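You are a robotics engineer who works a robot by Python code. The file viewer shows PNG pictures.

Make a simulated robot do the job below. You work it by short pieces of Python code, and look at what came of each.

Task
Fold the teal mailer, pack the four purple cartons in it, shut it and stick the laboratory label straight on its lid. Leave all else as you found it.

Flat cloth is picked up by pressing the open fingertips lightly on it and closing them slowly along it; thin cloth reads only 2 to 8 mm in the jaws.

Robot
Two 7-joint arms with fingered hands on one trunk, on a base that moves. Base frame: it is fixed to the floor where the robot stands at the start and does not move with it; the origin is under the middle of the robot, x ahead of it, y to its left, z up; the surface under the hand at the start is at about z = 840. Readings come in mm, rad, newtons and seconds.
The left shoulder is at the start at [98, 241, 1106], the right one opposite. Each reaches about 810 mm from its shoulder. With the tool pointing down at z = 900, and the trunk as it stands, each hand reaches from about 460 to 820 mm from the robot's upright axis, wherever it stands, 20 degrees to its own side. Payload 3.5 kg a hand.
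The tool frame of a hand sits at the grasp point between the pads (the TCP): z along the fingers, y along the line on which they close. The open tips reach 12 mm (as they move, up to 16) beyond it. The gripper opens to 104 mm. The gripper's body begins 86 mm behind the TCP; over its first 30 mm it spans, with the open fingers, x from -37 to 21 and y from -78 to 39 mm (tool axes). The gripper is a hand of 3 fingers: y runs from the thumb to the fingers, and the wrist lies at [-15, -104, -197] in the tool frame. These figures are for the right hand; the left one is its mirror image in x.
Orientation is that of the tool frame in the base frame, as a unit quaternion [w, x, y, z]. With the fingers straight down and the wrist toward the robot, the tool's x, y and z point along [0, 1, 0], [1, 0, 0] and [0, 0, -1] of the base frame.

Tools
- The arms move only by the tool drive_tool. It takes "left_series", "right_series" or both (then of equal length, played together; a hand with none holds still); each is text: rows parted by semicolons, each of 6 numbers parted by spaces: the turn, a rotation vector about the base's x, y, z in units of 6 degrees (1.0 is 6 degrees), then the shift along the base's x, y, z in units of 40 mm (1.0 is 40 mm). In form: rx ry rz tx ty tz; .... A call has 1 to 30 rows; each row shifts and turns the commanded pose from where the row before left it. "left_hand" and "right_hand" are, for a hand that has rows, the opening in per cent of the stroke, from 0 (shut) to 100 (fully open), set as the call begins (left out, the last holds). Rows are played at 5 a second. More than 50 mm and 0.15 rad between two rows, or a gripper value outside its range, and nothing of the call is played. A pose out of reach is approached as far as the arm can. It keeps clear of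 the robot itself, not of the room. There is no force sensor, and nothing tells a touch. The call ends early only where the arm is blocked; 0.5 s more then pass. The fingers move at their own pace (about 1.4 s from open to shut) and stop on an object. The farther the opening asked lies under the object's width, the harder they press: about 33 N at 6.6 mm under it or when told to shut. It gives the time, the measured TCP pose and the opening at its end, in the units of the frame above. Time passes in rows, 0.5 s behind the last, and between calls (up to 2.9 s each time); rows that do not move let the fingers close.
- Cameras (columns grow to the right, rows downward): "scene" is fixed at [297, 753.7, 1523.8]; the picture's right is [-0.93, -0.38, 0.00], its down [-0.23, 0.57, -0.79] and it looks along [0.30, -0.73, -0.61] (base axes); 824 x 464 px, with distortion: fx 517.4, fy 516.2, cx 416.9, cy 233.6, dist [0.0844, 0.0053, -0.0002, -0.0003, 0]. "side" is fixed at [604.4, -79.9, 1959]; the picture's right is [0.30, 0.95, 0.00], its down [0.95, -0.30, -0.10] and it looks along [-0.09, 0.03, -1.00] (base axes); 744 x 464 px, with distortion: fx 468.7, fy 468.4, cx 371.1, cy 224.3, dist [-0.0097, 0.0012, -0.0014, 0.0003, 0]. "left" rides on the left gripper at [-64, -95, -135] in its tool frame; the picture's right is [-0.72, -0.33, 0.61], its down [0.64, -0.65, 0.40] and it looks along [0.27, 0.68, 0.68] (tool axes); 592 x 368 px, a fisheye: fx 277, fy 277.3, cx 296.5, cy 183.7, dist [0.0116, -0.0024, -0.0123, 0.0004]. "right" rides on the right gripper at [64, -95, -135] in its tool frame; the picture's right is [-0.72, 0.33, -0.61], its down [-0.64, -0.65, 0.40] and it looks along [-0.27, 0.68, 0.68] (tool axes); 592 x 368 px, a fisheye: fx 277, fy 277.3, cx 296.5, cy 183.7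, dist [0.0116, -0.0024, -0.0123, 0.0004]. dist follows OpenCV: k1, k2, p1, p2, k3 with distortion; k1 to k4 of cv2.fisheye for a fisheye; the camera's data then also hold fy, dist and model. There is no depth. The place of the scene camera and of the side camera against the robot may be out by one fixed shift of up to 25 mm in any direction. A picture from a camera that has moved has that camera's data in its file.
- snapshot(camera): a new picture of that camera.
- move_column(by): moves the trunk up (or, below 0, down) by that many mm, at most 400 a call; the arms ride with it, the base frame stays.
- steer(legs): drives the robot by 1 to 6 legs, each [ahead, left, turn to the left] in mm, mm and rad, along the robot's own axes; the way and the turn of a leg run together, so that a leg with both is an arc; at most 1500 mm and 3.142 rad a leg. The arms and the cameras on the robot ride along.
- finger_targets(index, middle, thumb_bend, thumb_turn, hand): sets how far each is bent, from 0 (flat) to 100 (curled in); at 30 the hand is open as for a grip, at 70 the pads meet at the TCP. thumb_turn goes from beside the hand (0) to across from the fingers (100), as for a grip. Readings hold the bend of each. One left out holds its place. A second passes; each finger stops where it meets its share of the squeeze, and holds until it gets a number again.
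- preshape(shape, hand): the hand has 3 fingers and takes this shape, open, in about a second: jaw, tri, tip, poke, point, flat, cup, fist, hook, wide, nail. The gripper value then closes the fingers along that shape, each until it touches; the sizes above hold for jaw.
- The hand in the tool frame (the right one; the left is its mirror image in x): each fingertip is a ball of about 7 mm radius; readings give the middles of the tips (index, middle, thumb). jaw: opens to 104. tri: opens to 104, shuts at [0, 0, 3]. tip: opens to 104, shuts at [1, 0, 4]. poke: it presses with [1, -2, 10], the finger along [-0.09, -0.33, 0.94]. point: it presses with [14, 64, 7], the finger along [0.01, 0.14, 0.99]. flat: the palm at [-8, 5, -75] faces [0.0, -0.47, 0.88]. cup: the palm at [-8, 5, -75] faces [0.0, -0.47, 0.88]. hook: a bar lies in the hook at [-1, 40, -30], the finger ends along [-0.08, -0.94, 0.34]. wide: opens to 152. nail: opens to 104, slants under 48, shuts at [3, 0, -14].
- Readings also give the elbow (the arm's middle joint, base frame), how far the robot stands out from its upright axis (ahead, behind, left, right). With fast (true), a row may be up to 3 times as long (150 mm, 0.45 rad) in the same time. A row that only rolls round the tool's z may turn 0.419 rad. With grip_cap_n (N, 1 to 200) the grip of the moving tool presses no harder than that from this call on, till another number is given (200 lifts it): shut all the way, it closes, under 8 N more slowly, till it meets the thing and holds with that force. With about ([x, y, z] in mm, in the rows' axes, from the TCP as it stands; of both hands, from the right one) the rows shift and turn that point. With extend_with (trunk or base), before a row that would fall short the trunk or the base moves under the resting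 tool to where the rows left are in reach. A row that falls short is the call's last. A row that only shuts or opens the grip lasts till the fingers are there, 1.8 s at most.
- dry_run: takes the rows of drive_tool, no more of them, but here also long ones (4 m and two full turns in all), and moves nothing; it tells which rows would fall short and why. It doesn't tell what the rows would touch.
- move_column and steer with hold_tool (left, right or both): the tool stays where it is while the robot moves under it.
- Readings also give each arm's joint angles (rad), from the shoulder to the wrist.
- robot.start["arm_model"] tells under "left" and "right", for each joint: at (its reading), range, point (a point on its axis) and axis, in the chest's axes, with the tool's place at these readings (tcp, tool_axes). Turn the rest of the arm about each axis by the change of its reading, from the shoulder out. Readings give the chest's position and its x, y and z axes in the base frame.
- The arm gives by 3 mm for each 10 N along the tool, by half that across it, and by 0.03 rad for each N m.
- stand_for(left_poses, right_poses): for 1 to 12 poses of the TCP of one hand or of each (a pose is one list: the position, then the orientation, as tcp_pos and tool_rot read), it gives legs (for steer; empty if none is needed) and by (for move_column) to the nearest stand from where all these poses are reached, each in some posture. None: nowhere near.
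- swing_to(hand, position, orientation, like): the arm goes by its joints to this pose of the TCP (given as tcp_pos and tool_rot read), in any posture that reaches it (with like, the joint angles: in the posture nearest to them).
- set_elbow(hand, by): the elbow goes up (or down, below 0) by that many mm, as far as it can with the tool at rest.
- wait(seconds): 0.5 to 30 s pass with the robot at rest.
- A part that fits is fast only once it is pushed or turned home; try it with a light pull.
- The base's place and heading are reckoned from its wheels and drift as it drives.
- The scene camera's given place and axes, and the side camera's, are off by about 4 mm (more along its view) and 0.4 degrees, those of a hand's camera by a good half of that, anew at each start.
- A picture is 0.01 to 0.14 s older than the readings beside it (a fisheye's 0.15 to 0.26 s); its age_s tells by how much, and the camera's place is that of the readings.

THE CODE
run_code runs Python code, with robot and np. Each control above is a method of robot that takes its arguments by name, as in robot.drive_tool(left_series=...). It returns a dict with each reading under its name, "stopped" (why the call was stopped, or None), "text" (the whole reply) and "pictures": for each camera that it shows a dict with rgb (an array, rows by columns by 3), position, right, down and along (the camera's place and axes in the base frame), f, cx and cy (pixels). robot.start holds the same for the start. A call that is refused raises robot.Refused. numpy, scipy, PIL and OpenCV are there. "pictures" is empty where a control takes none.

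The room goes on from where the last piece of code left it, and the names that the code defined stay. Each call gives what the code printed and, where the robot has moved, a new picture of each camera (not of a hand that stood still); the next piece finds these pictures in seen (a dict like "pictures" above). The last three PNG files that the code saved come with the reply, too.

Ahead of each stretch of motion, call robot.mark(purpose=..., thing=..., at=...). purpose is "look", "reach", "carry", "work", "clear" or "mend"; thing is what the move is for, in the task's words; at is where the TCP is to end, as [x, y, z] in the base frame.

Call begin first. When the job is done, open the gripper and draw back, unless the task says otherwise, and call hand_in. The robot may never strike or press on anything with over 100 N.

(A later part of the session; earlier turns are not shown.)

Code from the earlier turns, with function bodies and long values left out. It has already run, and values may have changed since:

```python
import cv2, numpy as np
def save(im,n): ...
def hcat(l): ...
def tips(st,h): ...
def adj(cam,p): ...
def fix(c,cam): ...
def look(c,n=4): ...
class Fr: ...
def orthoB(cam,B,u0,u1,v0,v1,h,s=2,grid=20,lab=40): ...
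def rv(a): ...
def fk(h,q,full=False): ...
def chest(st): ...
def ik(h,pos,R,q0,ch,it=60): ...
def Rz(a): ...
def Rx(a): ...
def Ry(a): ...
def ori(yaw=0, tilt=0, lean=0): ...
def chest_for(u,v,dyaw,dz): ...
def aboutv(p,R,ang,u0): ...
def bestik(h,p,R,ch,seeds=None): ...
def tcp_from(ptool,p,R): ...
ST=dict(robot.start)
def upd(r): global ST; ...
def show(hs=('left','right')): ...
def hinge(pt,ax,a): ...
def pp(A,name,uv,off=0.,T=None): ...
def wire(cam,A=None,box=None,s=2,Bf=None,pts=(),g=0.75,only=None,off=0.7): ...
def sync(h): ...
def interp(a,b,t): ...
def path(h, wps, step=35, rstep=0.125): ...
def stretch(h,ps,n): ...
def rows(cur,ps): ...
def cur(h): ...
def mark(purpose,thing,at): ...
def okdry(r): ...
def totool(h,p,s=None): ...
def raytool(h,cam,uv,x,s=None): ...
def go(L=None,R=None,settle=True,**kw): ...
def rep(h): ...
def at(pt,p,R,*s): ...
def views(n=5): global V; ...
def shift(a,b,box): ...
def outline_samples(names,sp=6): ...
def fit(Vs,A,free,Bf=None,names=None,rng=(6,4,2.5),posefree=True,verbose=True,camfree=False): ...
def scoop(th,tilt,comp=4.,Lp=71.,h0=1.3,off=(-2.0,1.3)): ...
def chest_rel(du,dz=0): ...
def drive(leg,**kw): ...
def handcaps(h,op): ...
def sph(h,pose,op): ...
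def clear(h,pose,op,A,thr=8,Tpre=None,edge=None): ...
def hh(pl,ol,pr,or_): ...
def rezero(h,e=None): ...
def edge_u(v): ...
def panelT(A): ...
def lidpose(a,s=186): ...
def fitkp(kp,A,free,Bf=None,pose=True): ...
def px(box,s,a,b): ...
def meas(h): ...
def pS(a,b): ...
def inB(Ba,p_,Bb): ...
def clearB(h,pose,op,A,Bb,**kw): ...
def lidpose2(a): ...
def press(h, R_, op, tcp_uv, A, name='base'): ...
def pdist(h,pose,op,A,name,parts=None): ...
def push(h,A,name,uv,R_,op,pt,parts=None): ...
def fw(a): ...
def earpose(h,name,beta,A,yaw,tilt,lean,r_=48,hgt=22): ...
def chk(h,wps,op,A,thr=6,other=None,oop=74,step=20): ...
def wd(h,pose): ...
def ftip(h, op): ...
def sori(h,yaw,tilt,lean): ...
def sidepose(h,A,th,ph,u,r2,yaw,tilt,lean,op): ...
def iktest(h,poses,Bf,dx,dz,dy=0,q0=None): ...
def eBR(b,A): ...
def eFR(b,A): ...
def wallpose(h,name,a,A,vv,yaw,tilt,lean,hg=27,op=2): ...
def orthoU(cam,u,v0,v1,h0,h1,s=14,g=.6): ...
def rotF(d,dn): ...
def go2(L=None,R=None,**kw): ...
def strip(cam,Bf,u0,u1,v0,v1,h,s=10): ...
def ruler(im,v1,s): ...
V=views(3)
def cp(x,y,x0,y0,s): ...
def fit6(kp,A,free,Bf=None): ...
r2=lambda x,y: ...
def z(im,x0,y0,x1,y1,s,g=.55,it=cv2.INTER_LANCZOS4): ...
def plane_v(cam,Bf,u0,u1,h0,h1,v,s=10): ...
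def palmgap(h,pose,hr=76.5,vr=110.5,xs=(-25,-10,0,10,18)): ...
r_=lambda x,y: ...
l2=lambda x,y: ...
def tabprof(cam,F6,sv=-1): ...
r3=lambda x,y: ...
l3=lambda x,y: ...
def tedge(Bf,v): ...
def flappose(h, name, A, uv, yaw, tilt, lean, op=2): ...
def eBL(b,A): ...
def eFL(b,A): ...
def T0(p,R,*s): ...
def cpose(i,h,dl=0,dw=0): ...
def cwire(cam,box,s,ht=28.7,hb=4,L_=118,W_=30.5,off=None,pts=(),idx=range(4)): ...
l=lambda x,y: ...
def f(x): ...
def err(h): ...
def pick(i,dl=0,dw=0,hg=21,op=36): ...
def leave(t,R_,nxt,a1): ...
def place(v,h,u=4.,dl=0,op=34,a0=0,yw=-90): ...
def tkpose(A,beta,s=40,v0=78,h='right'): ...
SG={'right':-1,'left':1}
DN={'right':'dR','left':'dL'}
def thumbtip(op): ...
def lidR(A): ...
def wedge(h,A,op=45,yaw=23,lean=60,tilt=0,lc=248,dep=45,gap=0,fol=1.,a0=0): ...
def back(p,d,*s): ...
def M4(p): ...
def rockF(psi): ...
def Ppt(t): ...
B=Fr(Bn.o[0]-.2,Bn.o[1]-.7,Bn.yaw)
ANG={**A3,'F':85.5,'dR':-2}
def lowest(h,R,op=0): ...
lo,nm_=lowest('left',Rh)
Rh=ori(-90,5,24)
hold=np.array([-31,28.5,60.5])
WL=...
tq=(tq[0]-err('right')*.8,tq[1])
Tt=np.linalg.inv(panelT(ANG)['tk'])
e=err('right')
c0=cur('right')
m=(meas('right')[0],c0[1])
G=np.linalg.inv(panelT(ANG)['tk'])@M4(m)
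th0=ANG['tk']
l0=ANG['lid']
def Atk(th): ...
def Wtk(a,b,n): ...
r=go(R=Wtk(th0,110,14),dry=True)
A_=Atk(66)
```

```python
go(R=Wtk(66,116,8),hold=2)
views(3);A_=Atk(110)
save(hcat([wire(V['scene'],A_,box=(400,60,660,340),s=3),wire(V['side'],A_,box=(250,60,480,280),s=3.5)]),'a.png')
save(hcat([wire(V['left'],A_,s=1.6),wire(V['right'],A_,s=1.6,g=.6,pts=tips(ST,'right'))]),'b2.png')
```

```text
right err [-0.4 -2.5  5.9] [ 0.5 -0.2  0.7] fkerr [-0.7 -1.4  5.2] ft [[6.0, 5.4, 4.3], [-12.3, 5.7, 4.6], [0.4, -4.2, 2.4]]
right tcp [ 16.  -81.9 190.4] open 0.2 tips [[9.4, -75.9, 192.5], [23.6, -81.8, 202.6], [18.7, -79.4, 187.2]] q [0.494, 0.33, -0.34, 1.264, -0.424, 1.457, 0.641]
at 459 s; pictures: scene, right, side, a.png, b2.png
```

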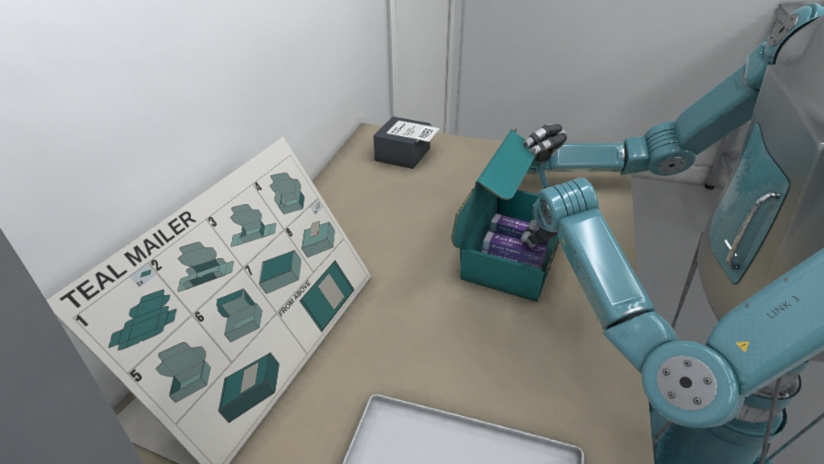

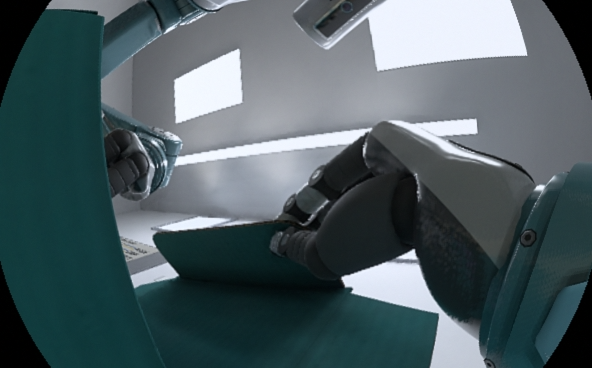

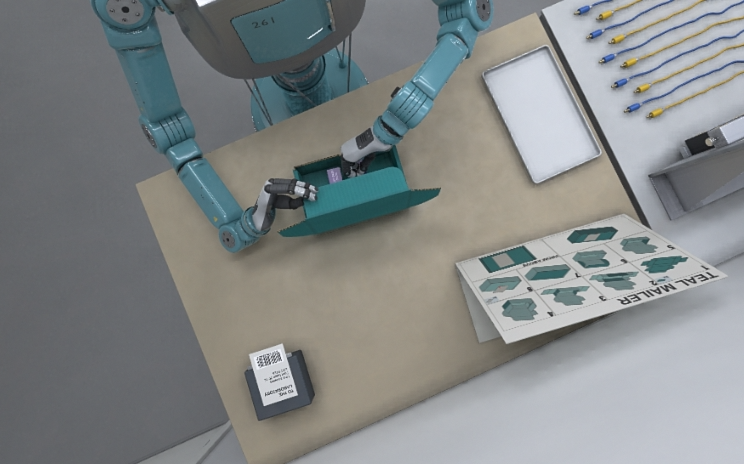

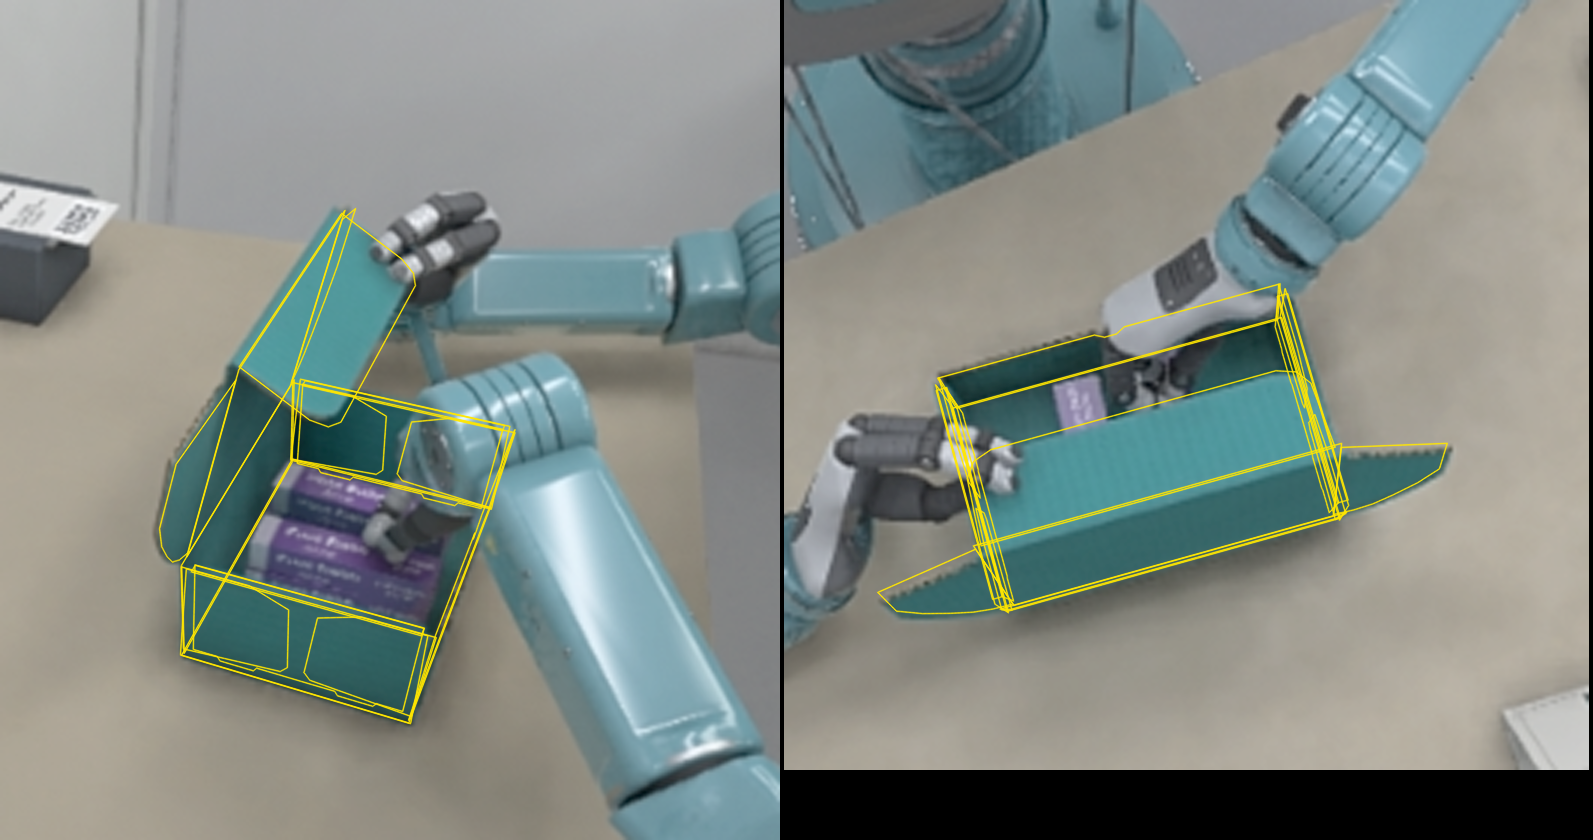

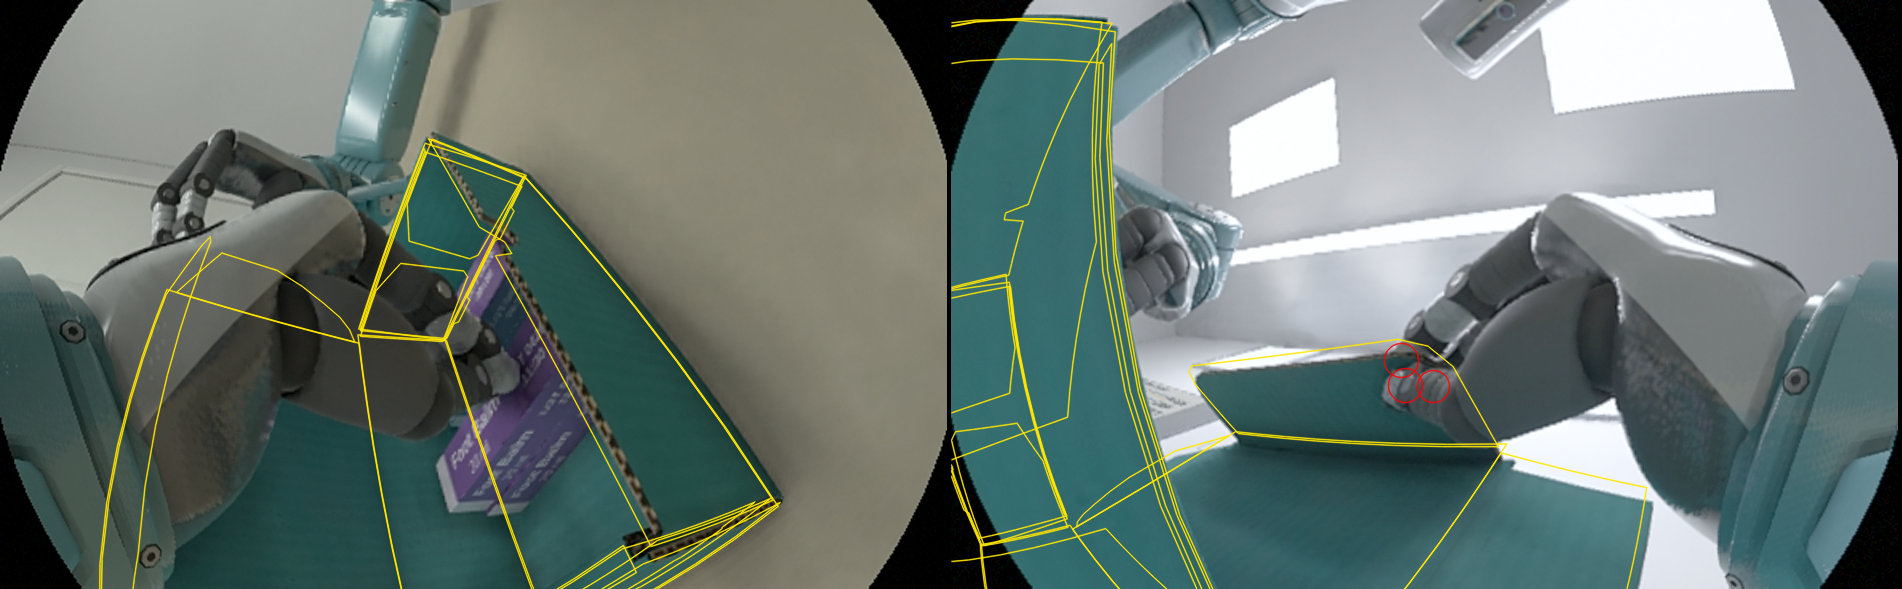

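```python
def fpose(h,A,thh,beta=35,lc=243,dep=46):
    s=SG[h];T=panelT(A)['lid'];l,n=T[:3,0],T[:3,2];o=np.array([0,s,0.]);t=np.radians(thh);b=np.radians(beta)
    f=o*np.cos(t)+n*np.sin(t);m=-n*np.cos(t)+o*np.sin(t);tz=-f*np.cos(b)-l*np.sin(b);R=np.c_[np.cross(m,tz),m,tz]
    return at(np.array([2.*s,0,3.5]),pp(A,DN[h],(lc,s*(105.5+dep)),-.7),R)
A4={**ANG,'tk':66,'lid':12}
seq=[(12,-4,-4),(12,30,30),(12,62,58),(12,97,64),(30,97,64),(46,97,64),(52,97,64)]
for beta in(25,35,45):
    print('beta',beta)
    As=[{**A4,'lid':l,'dL':t,'dR':t} for l,t,_ in seq]
    P={h:[fpose(h,a,s[2],beta) for a,s in zip(As,seq)] for h in SG}
    for h in SG: print(' ',h,iktest(h,[interp(cur(h),P[h][0],t) for t in(.33,.66)]+P[h],B,0,0)[2:],[wd(h,p) for p in P[h]])
    for i,a in enumerate(As):
        if i>=2: print('     ',seq[i],{k:v for k,v in clear('right',P['right'][i],0,a,12).items()},hh(P['left'][i],0,P['right'][i],0))
```

```text
beta 25
  right ['0/0.6(j4)', '0/0.1(j4)', '0/0.2(j4)', '0/0.3(j4)', '0/0.3(j7)', '9/0.0(j7)', '20/0.0(j7)'] [372, 271, 278, 304, 349, 416, 444]
  left ['0/0.9(j2)', '0/0.4(j4)', '0/0.2(j4)', '0/0.3(j4)', '0/0.3(j2)', '26/0.0(j7)', '39/0.0(j7)'] [461, 337, 297, 305, 344, 411, 441]
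      (12, 62, 58) {'dR': ('t', -1.6, 'in')} ('cam', 'cam', 146.4)
      (12, 97, 64) {'dR': ('t', -4.5, 'in')} ('cam', 'cam', 62.0)
      (30, 97, 64) {'dR': ('t', -4.5, 'in')} ('cam', 'cam', 62.0)
      (46, 97, 64) {'F': ('t', 7.9, 'out'), 'dR': ('t', -4.5, 'in'), 'table': ('wr', -9.2)} ('cam', 'cam', 62.0)
      (52, 97, 64) {'F': ('t', -3.4, 'out'), 'dR': ('t', -4.5, 'in'), 'table': ('wr', -27.5)} ('cam', 'cam', 62.0)
beta 35
  right ['0/0.5(j4)', '0/0.1(j4)', '0/0.1(j4)', '0/0.2(j4)', '0/0.4(j4)', '0/0.1(j7)', '2/0.0(j7)'] [355, 260, 271, 299, 329, 389, 417]
  left ['0/0.9(j4)', '0/0.4(j4)', '0/0.2(j4)', '0/0.3(j4)', '0/0.3(j4)', '0/0.0(j7)', '16/0.0(j7)'] [443, 325, 290, 300, 321, 381, 410]
      (12, 62, 58) {'dR': ('t', -1.6, 'in')} ('cam', 'cam', 122.1)
      (12, 97, 64) {'dR': ('i', -4.4, 'out')} ('cam', 'cam', 41.9)
      (30, 97, 64) {'dR': ('i', -4.4, 'out')} ('cam', 'cam', 41.9)
      (46, 97, 64) {'dR': ('i', -4.4, 'out')} ('cam', 'cam', 41.9)
      (52, 97, 64) {'F': ('t', 3.9, 'out'), 'dR': ('i', -4.4, 'out'), 'table': ('wr', -3.8)} ('cam', 'cam', 41.9)
beta 45
  right ['0/0.4(j4)', '0/0.1(j4)', '0/0.2(j4)', '0/0.2(j2)', '0/0.3(j4)', '0/0.4(j7)', '0/0.2(j7)'] [341, 258, 275, 303, 316, 367, 393]
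  left ['0/0.8(j4)', '0/0.3(j4)', '0/0.2(j4)', '0/0.3(j4)', '0/0.3(j4)', '0/0.4(j7)', '0/0.1(j7)'] [426, 319, 293, 305, 306, 355, 381]
      (12, 62, 58) {'dR': ('t', -1.6, 'in')} ('cam', 'cam', 95.2)
      (12, 97, 64) {'dR': ('i', -5.0, 'out')} ('cam', 'cam', 19.6)
      (30, 97, 64) {'dR': ('i', -5.0, 'out')} ('cam', 'cam', 19.6)
      (46, 97, 64) {'dR': ('i', -5.0, 'out')} ('cam', 'cam', 19.6)
      (52, 97, 64) {'dR': ('i', -5.0, 'out')} ('cam', 'cam', 19.6)
at 459 s; pictures: none, as the robot has not moved
```

```python
def fpose(h,A,thh,beta=15,lc=246,dep=46): 
    s=SG[h];T=panelT(A)['lid'];l,n=T[:3,0],T[:3,2];o=np.array([0,s,0.]);t=np.radians(thh);b=np.radians(beta)
    f=o*np.cos(t)+n*np.sin(t);m=-n*np.cos(t)+o*np.sin(t);tz=-f*np.cos(b)-l*np.sin(b);R=np.c_[np.cross(m,tz),m,tz]
    return at(np.array([2.*s,0,3.5]),pp(A,DN[h],(lc,s*(105.5+dep)),-.7),R)
def ftpose(h,A,thh,op,beta=15,lc=246,dep=46,lidor=12):
    R=fpose(h,{**A,'lid':lidor},thh,beta)[1];s=SG[h]
    return push(h,A,DN[h],(lc,s*(105.5+dep)),R,op,ftip(h,op),parts=['i','m'])
A4={**ANG,'tk':66,'lid':12}
Ad=lambda l,t:{**A4,'lid':l,'dL':t,'dR':t}
S1_=[(12,-4,-4),(12,20,20),(12,45,40),(12,72,52)];S2_=[(12,85,42,12),(12,98,25,12),(30,98,5,16),(48,98,-5,20),(63,98,-8,22)]
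P={h:[fpose(h,Ad(l,t),th) for l,t,th in S1_]+[ftpose(h,Ad(l,t),th,42,lidor=lo)[0] for l,t,th,lo in S2_] for h in SG}
for h in SG: print(' ',h,iktest(h,[interp(cur(h),P[h][0],t) for t in(.33,.66)]+P[h],B,0,0)[2:],[wd(h,p) for p in P[h]])
for i,s in enumerate(S1_+S2_):
    op=0 if i<4 else 42
    print(s,clear('right',P['right'][i],op,Ad(*s[:2]),12),hh(P['left'][i],op,P['right'][i],op),P['right'][i][0].round())
# paths
Wb=Wtk(116,82,5);pb=Wb[-1][:2]
pr=P['right'][0];pl=P['left'][0]
WR1=[(pb[0]-pb[1][:,2]*30+[0,0,8],interp(pb,pr,.15)[1],16),(pb[0]-pb[1][:,2]*62+[4,0,16],interp(pb,pr,.4)[1],30)]
WR2=[(np.array([35,-195,225.]),interp(pb,pr,.8)[1],35),back(pr,42,25),(*pr,16)]
chk('right',Wb[-1:]+WR1+WR2,38,A4,thr=12)
c=cur('left')
WL2=[(c[0]+[-6,4,28],c[1],16),(np.array([-48,75,125.]),interp(c,pl,.2)[1],40),(np.array([-15,190,165.]),interp(c,pl,.65)[1],42),(back(pl,48)[0]+[-8,0,0],pl[1],35),(*pl,16)]
chk('left',WL2,38,A4,thr=12)
```

```text
right ['0/0.6(j4)', '0/0.3(j4)', '0/0.2(j4)', '0/0.2(j4)', '0/0.1(j4)', '0/0.1(j4)', '0/0.2(j4)', '0/0.4(j4)', '0/0.5(j4)'] [390, 310, 277, 284, 270, 267, 299, 334, 359]
  left ['0/0.8(j2)', '0/0.6(j4)', '0/0.4(j4)', '0/0.3(j4)', '0/0.2(j4)', '0/0.3(j4)', '0/0.5(j4)', '0/0.7(j4)', '0/0.8(j4)'] [478, 385, 326, 308, 298, 318, 367, 404, 427]
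(12, -4, -4) {'dR': ('t', -1.6, 'in')} ('i', 'i', 283.5) [  68. -154.  178.]
(12, 20, 20) {'dR': ('t', -1.6, 'in')} ('t', 't', 276.1) [  48. -152.  175.]
(12, 45, 40) {'dR': ('t', -1.7, 'in')} ('t', 't', 250.2) [  31. -141.  173.]
(12, 72, 52) {'dR': ('t', -2.2, 'in')} ('cam', 'cam', 186.9) [  19. -122.  171.]
(12, 85, 42, 12) {'dR': ('i', 0.0, 'out')} ('t', 't', 145.9) [  -3. -103.  169.]
(12, 98, 25, 12) {'dR': ('i', 0.0, 'out')} ('t', 't', 154.5) [  -9. -100.  168.]
(30, 98, 5, 16) {'dR': ('i', 0.0, 'out')} ('t', 't', 193.8) [ -37. -110.  143.]
(48, 98, -5, 20) {'dR': ('i', -0.0, 'out')} ('i', 'i', 202.4) [ -54. -116.  110.]
(63, 98, -8, 22) {'F': ('t', 1.4, 'out'), 'eFR': ('m', 0.7, 'in'), 'R': ('m', -0.4, 'in'), 'R1': ('m', -3.4, 'out'), 'R2': ('m', -2.0, 'in'), 'dR': ('i', -0.0, 'out')} ('i', 'i', 202.8) [ -61. -117.   81.]
chk 22 {'tk': (('m', -7.7, 'out'), [10.0, -79.0, 194.0])}
chk 24 {'dL': (('i', 11.9, 'out'), [65.0, 177.0, 184.0])}
at 459 s; pictures: none, as the robot has not moved
```

```python
mark('clear','teal mailer tuck flap',WR1[-1][0])
go(R=Wb,hold=0,quiet=True)
go(R=[pb]+WR1,rh=38,hold=0)
views(3)
Bn,A5=fit({c:V[c] for c in('scene','side','left','right')},A4,['lid','tk','dL','dR'],rng=(6,4,2.5))
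save(hcat([wire(V['scene'],A5,box=(400,60,660,340),s=3,Bf=Bn),wire(V['side'],A5,box=(250,60,480,280),s=3.5,Bf=Bn)]),'a.png')
```

```text
right err [ 2.4 -2.   3.1] [ 0.3  0.1 -0.2] fkerr [ 0.2 -0.8  2. ] ft [[5.9, 27.0, 3.3], [-11.3, 27.0, 3.8], [-0.5, -27.8, 3.0]]
right tcp [ -13.9 -139.7  226. ] open 41.5 tips [[-4.0, -134.7, 251.5], [10.3, -139.3, 243.0], [-27.0, -137.1, 201.5]] q [0.014, 0.777, -0.232, 2.098, -0.077, 0.407, 1.442]
shift [-0.7  0.6] dyaw 0.03 {'lid': 16.7, 'tk': 57.9, 'dL': -3.6, 'dR': -1.1} {'scene': (283, [-0.1, 0.0, -0.1]), 'side': (233, [1.6, -0.0, 0.0]), 'left': (222, [-2.1, -0.4, -0.4]), 'right': (31, [0.1, 0.1, -3.3])} rms 1.15
at 464 s; pictures: scene, right, side, a.png
```

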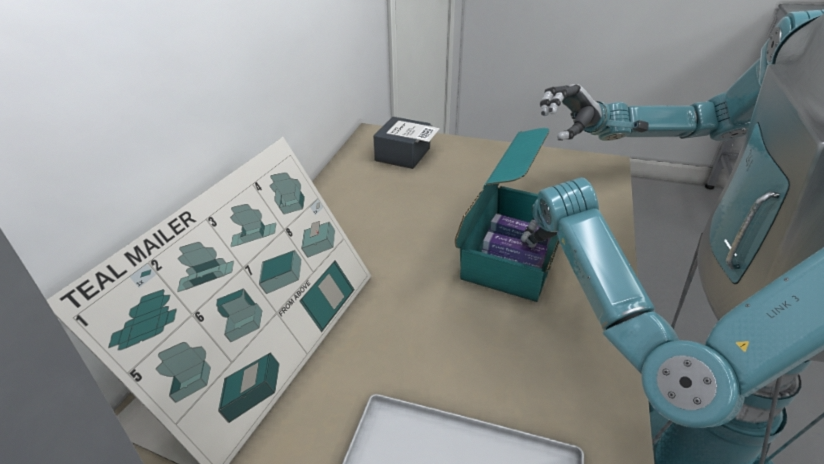

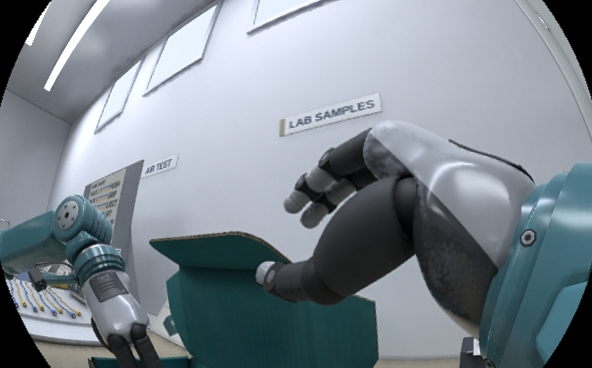

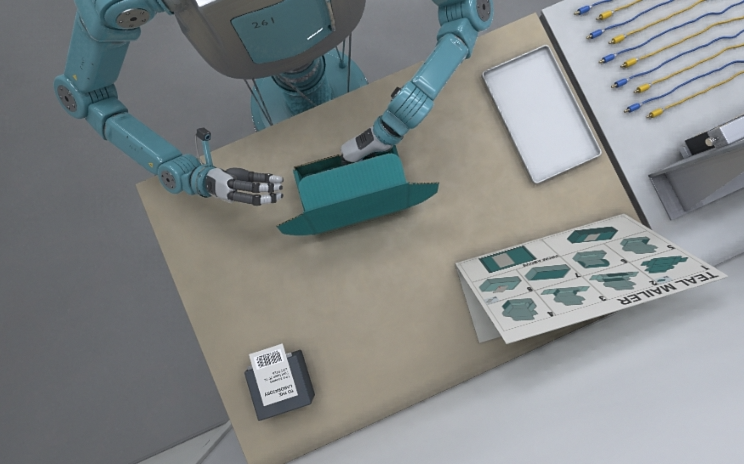

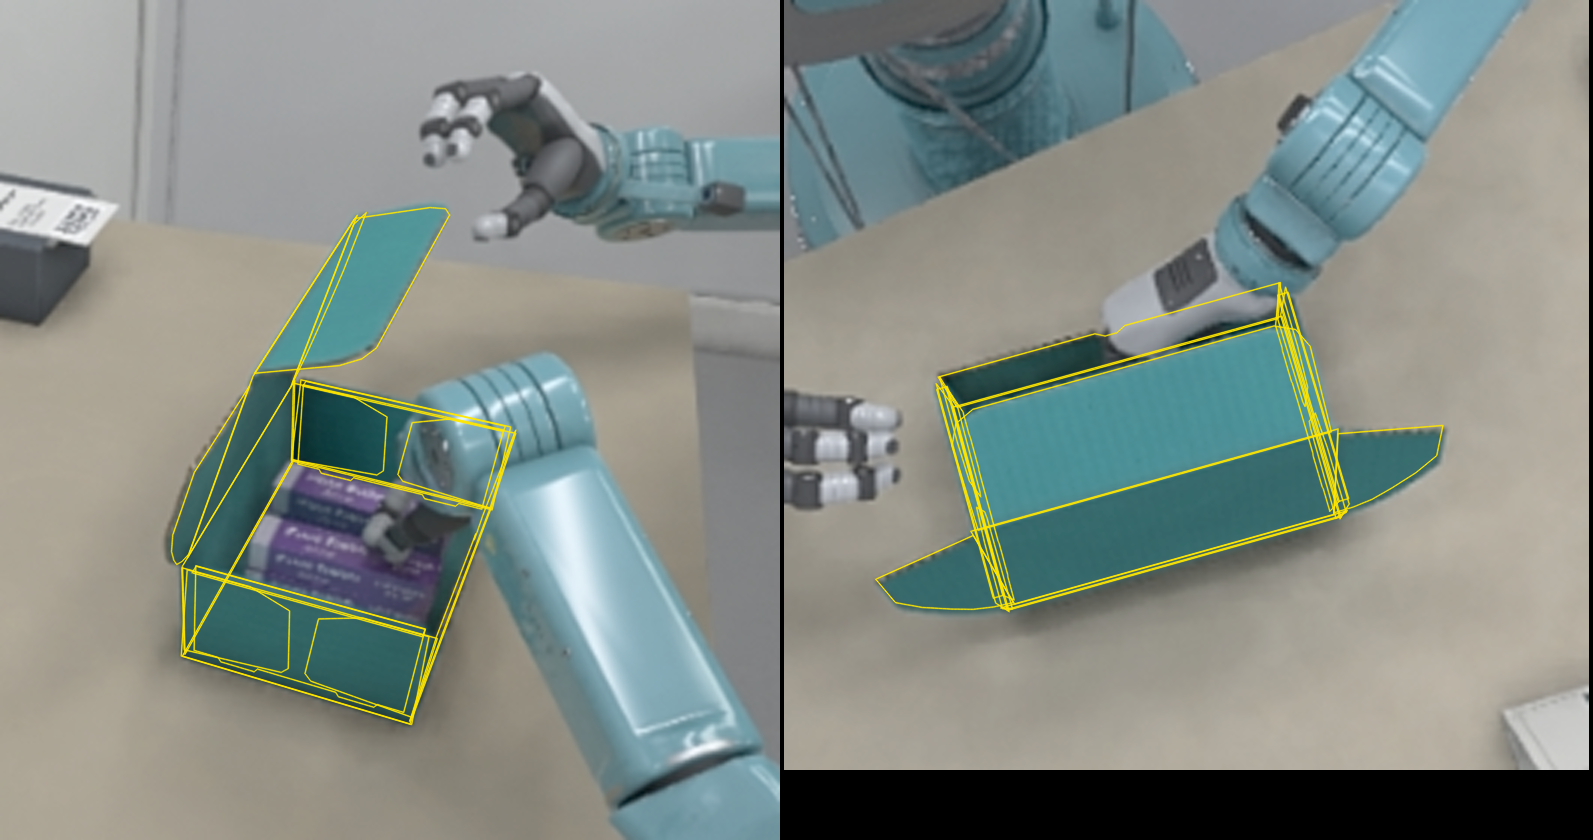

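```python
ANG={**A5,'dL':-4.5,'dR':-1.5};A4=dict(ANG)
pr=fpose('right',ANG,0,lc=247,dep=45);pl=fpose('left',ANG,-2,lc=247,dep=45)
pr=(pr[0]-[0,-1,2],pr[1]);pl=(pl[0]-[1,-2.5,1],pl[1])
c=cur('left');cR=cur('right')
WR2=[(np.array([25,-195,215.]),interp(cR,pr,.7)[1],22),back(pr,40,16),(*pr,14)]
WL2=[(c[0]+[-6,4,28],c[1],14),(np.array([-50,75,125.]),interp(c,pl,.2)[1],40),(np.array([-22,190,165.]),interp(c,pl,.65)[1],42),(back(pl,46)[0]+[-6,0,0],pl[1],35),(*pl,16)]
chk('right',WR2,39,ANG,thr=12);chk('left',WL2,39,ANG,thr=12)
r=go(L=WL2,R=WR2,dry=True);assert 'every row is in reach' in r['text']
mark('reach','teal mailer dust flaps',pl[0])
go(L=WL2[:1],hold=0,quiet=True)
go(L=WL2[1:],R=WR2,lh=38,hold=1)
views(3)
Bn,A5=fit({c:V[c] for c in('scene','side')},ANG,['lid','tk','dL','dR'],rng=(4,2.5))
save(hcat([wire(V['left'],s=1.6,pts=tips(ST,'left')),wire(V['right'],s=1.6,g=.6,pts=tips(ST,'right'))]),'b2.png')
for h in SG:
    Tt=np.linalg.inv(panelT(ANG)[DN[h]]);print([(Tt@[*B.l(p),1])[:3].round(1) for p in tips(ST,h)])
```

```text
chk 11 {}
chk 24 {}
dry 24 rows: every row is in reach
left fingertips at the last pose, as now bent (base frame): [[488.0, 73.0, 1022.0], [494.0, 76.0, 1006.0], [492.0, 77.0, 1015.0]]
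right fingertips at the last pose, as now bent (base frame): [[503.0, -226.0, 1029.0], [507.0, -230.0, 1013.0], [451.0, -226.0, 1012.0]]
left err [ 0.2 -3.9  1.9] [-0.3 -0.1 -0.3] fkerr [ 0.7 -3.1  2. ] ft [[-7.2, 27.1, 3.9], [10.9, 26.9, 4.6], [-0.4, -28.1, 3.0]]
left tcp [ 59.  151.8 178.5] open 37.3 tips [[84.0, 145.2, 190.1], [87.7, 149.1, 172.8], [31.6, 149.9, 172.1]] q [0.609, 0.552, -0.326, 1.497, 1.913, -0.88, 0.049]
right err [ 1.3 -2.7  1.9] [ 0.3 -0.1 -0.6] fkerr [ 2.2 -2.8  1.4] ft [[5.9, 27.0, 3.3], [-11.3, 27.0, 3.8], [-0.5, -27.8, 3.0]]
right tcp [  58.7 -155.   177. ] open 41.5 tips [[84.1, -150.6, 187.5], [87.6, -154.5, 171.1], [31.9, -152.0, 169.9]] q [0.511, 1.112, -0.756, 1.963, 0.227, 0.066, 2.066]
shift [1.2 0. ] dyaw 1.04 {'lid': 17.5, 'tk': 54.1, 'dL': -5.9, 'dR': 1.2} {'scene': (281, [-0.1, -0.1, 0.1]), 'side': (263, [0.1, 0.1, 0.0])} rms 1.11
[array([ 254.4, -151.4,  -27. ]), array([ 237.6, -155.3,  -26.9]), array([ 248.2, -151.3,   27.8])]
[array([256.9, 147.4, -25.4]), array([239.2, 151.3, -25.1]), array([250.4, 147.8,  29.8])]
at 470 s; pictures: scene, right, left, side, b2.png
```

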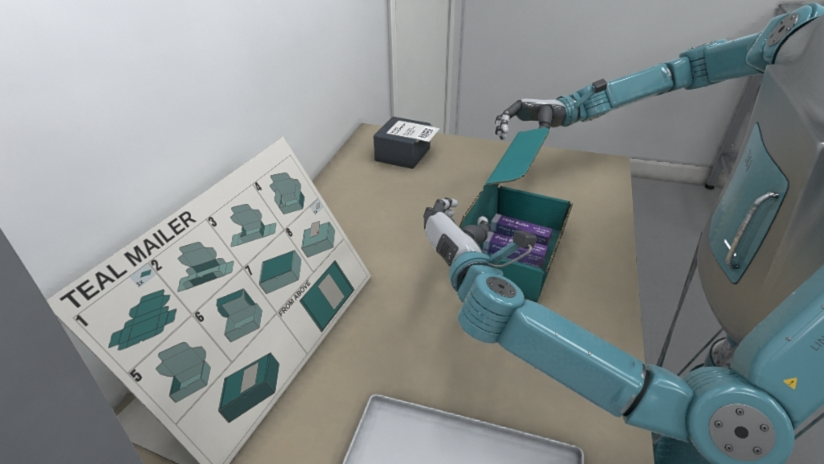

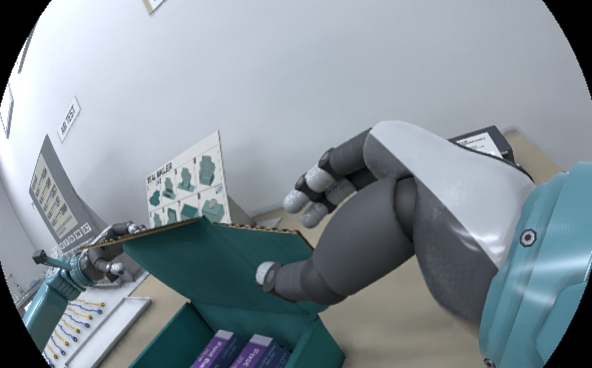

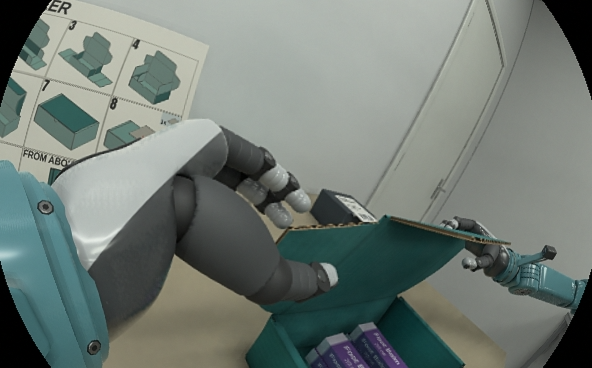

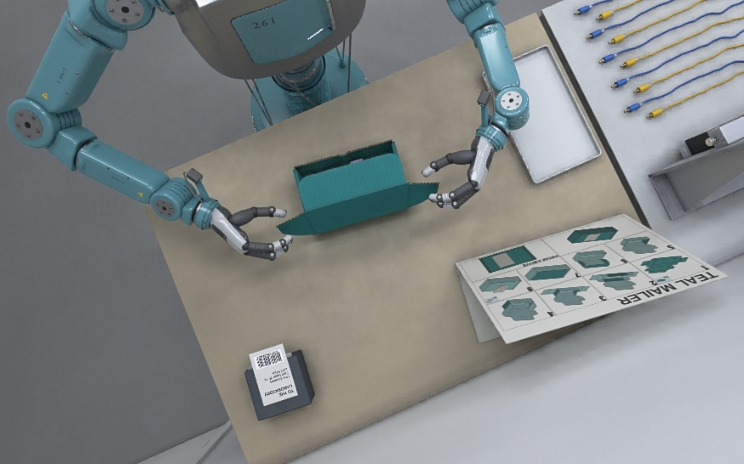

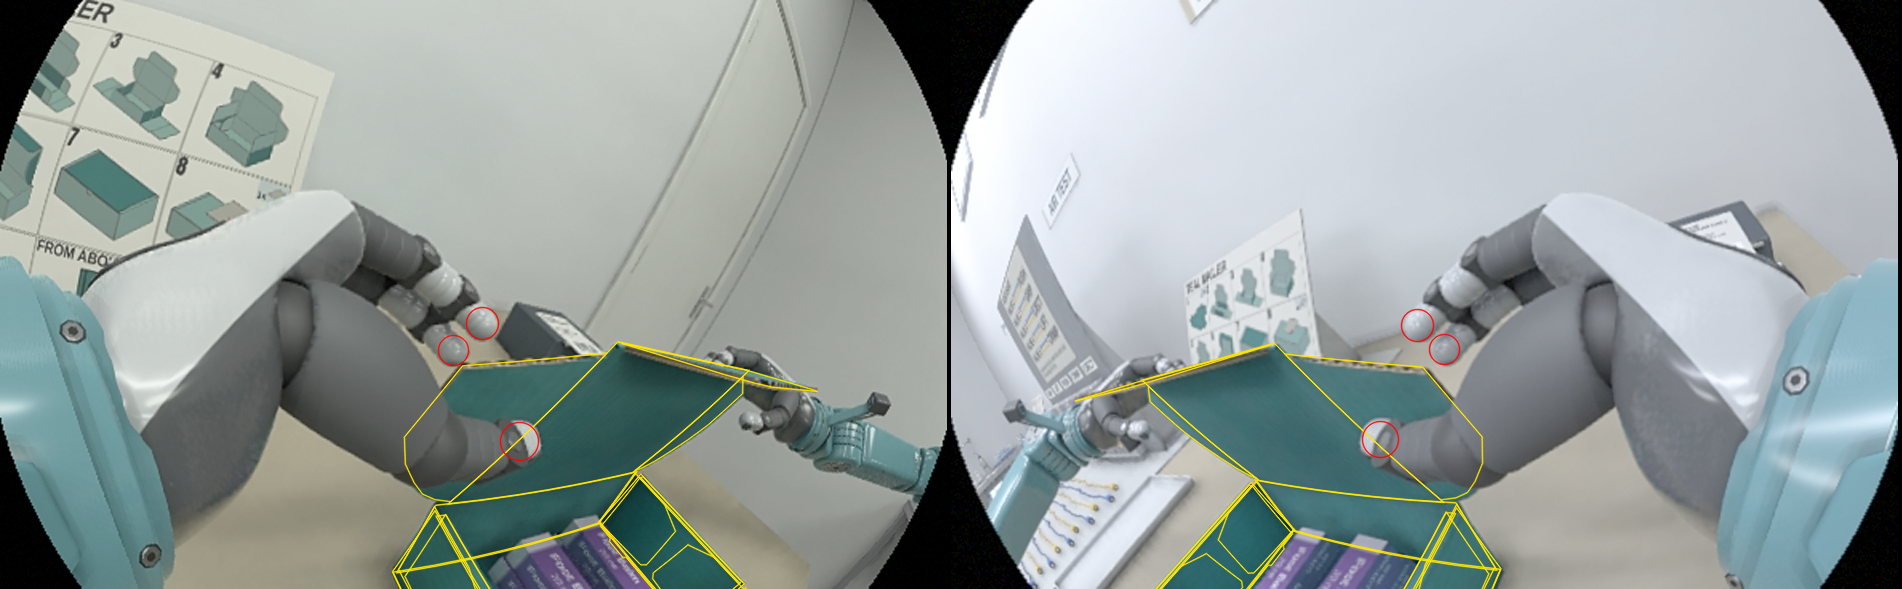

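```python
pl=(cur('left')[0]+[-1,3,-3],cur('left')[1]);pr=(cur('right')[0]+[-1,0,-1],cur('right')[1])
mark('work','teal mailer dust flaps',fpose('left',{**ANG,'dL':72},52)[0])
go(L=[pl,pl,pl],R=[pr,pr,pr],lh=0,rh=0,hold=0,quiet=True,grip_cap_n=200)
E={h:err(h) for h in SG};print(E,ST['left_fingertips'],ST['right_fingertips'])
PD={}
for h in SG:
    p_,R__=meas(h);q=np.linalg.inv(panelT(ANG)[DN[h]])@[*(p_+cur(h)[1]@[2.*SG[h],0,3.5]),1];PD[h]=(q[0],abs(q[1])-105.5);print(h,q.round(1))
Ad=lambda l,t:{**ANG,'lid':l,'dL':t,'dR':t}
def Wf(h,ts):
    W=[]
    for t in ts:
        thh=np.interp(t,[-4,20,45,72],[-1,22,41,52]);p=fpose(h,Ad(ANG['lid'],t),thh,lc=PD[h][0],dep=PD[h][1]);W.append((p[0]-E[h]*[.3,.6,1]+[0,0,.5],p[1],50))
    return W
ts=[3,10,17,24,31,38,45]
r=go(L=Wf('left',ts+[54,63,72]),R=Wf('right',ts+[54,63,72]),dry=True);assert 'every row is in reach' in r['text']
go(L=Wf('left',ts),R=Wf('right',ts),hold=0)
views(3);A_=Ad(ANG['lid'],45)
save(hcat([wire(V['scene'],A_,box=(400,60,660,340),s=3),wire(V['side'],A_,box=(250,60,480,280),s=3.5)]),'a.png')
save(hcat([wire(V['left'],A_,s=1.6),wire(V['right'],A_,s=1.6,g=.6)]),'b2.png')
```

```text
{'right': array([ 2.14369152, -2.79873679,  0.49544254]), 'left': array([ 0.94654187, -4.39669919,  1.67644082])} [[-6.3, 8.5, 4.9], [11.0, 13.0, 4.0], [-0.4, -12.9, 3.2]] [[6.0, 17.8, 4.0], [-10.8, 13.0, 3.8], [-0.5, -19.5, 3.2]]
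right [ 244.3 -152.3    0.8    1. ]
left [245.  151.5   2.9   1. ]
dry 11 rows: every row is in reach
left fingertips at the last pose, as now bent (base frame): [[451.0, 50.0, 1011.0], [453.0, 55.0, 995.0], [437.0, 36.0, 1002.0]]
right fingertips at the last pose, as now bent (base frame): [[445.0, -208.0, 1015.0], [442.0, -208.0, 997.0], [423.0, -180.0, 1004.0]]
left err [ 0.1 -1.2  0.1] [-0.3 -0.9 -0. ] fkerr [-0.2  0.1  1.5] ft [[-6.3, 4.0, 5.2], [11.8, 5.0, 3.1], [-0.4, -7.2, 2.6]]
left tcp [ 22.6 142.1 166.5] open 0.2 tips [[28.7, 139.7, 172.8], [29.0, 145.4, 155.5], [19.1, 135.4, 165.4]] q [0.01, 0.112, -0.093, 2.128, 0.546, -0.45, 0.977]
right err [ 1.3 -6.9  2.4] [-0.   0.3 -1.2] fkerr [ 1.2 -6.1  3.4] ft [[5.4, 3.1, 4.1], [-12.0, 5.0, 5.0], [-0.7, -7.2, 2.4]]
right tcp [  23.1 -146.5  169.2] open 0.0 tips [[28.0, -144.6, 174.5], [30.5, -148.6, 157.6], [19.6, -140.1, 167.1]] q [-0.18, 0.155, -0.239, 2.33, -0.538, -0.508, 1.929]
at 473 s; pictures: scene, right, left, side, a.png, b2.png
```

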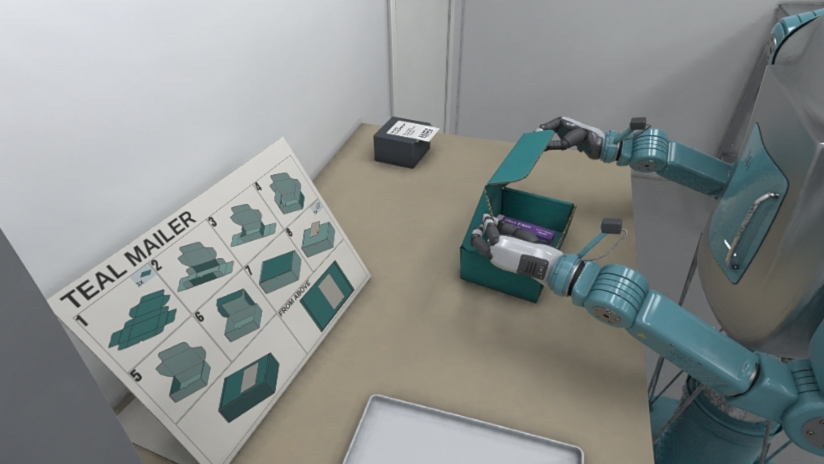

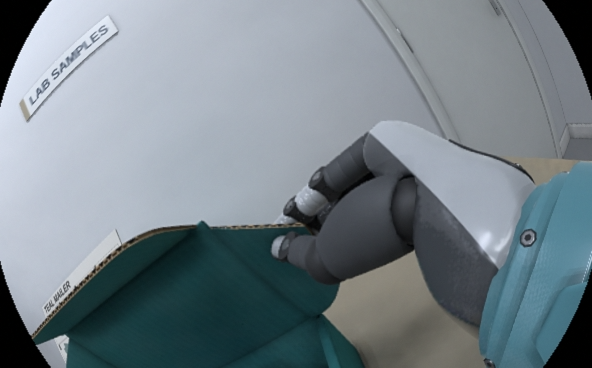

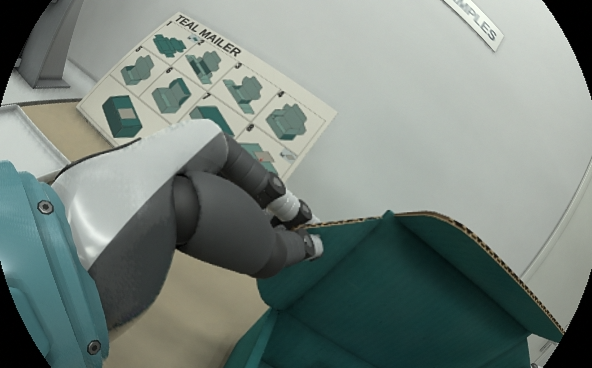

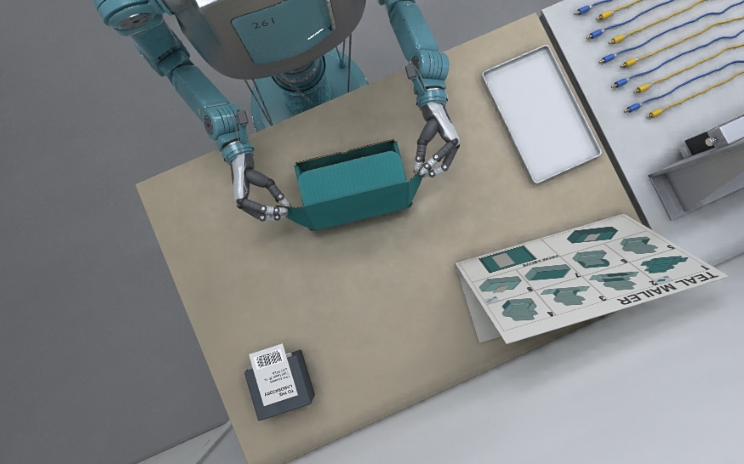

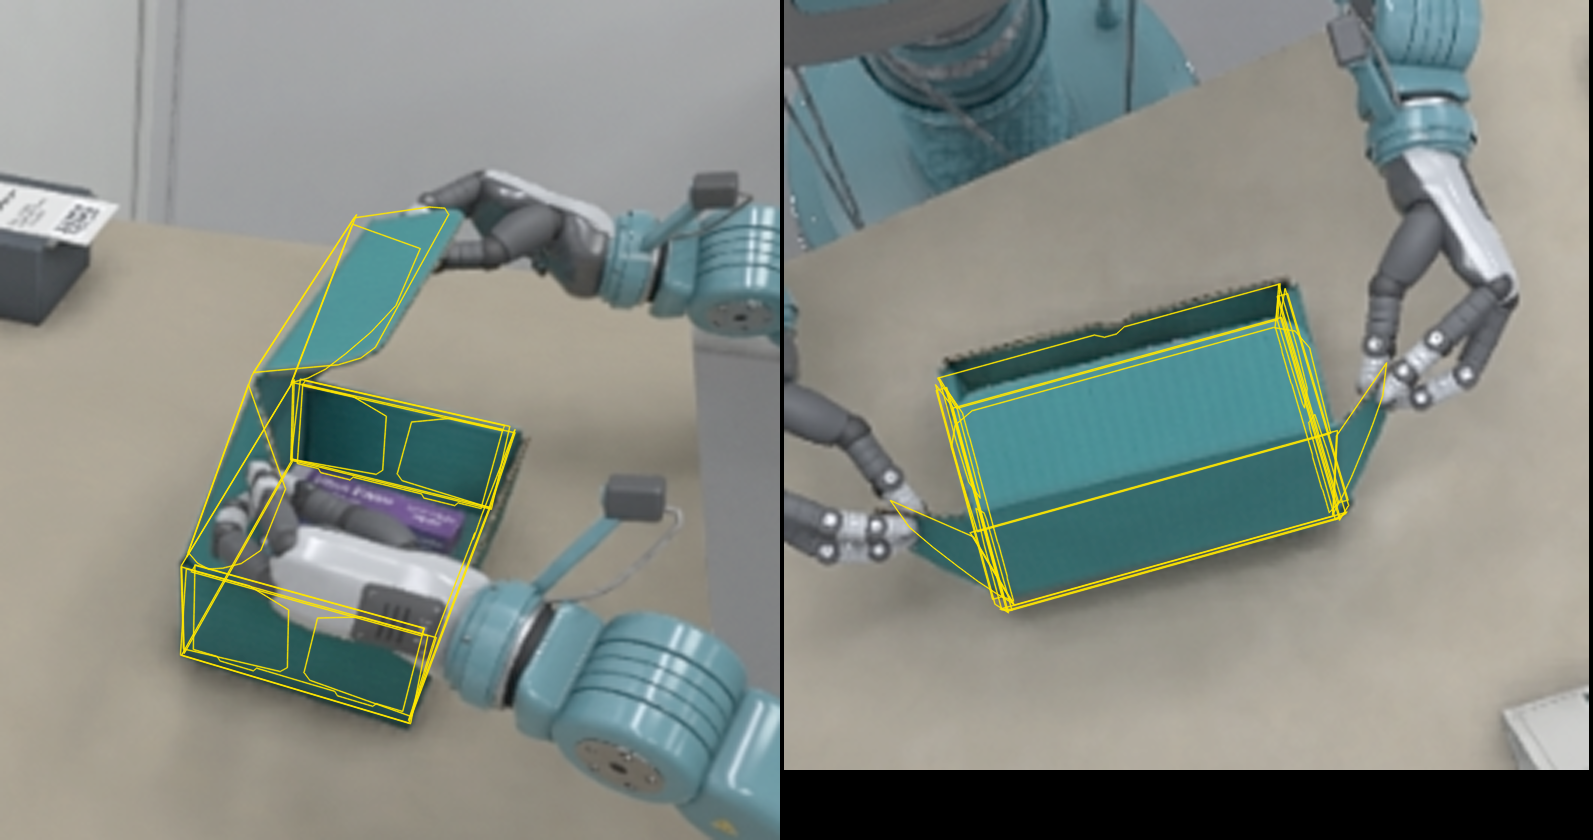

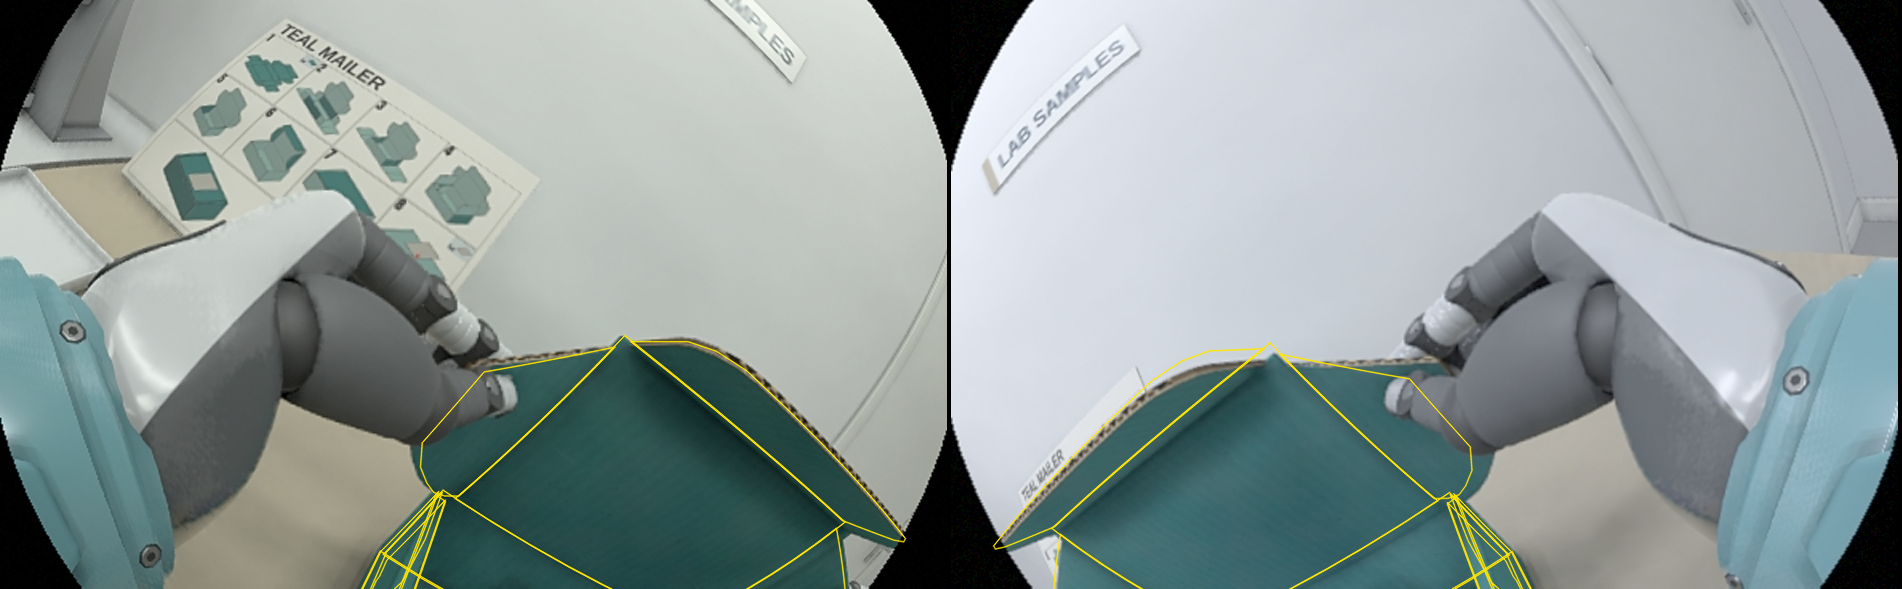

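```python
Bn,A5=fit({c:V[c] for c in('scene','side','left','right')},Ad(19,38),['lid','tk','dL','dR'],rng=(7,5,3,2))
save(hcat([wire(V['scene'],A5,box=(400,60,660,340),s=3,Bf=Bn),wire(V['side'],A5,box=(250,60,480,280),s=3.5,Bf=Bn)]),'a.png')
save(hcat([wire(V['left'],A5,s=1.6,Bf=Bn),wire(V['right'],A5,s=1.6,g=.6,Bf=Bn)]),'b2.png')
for h in SG:
    Tt=np.linalg.inv(panelT(A5)[DN[h]]);print([(Tt@[*Bn.l(p),1])[:3].round(1) for p in tips(ST,h)])
```

```text
shift [-3.1  3. ] dyaw -1.54 {'lid': 18.8, 'tk': 53.2, 'dL': 41.1, 'dR': 28.1} {'scene': (342, [0.1, -0.0, 1.1]), 'side': (241, [-0.3, 0.1, 0.0]), 'left': (91, [4.1, -0.3, -3.6]), 'right': (84, [-0.1, -4.9, -5.9])} rms 1.08
[array([ 252.7, -149.6,   -2.7]), array([ 235.7, -153.9,   -3.1]), array([ 247.6, -150.6,    8.2])]
[array([252.7, 145.2,  -1.2]), array([235.9, 152.2,  -1.8]), array([247.9, 149.1,  10.1])]
at 473 s; pictures: a.png, b2.png
```

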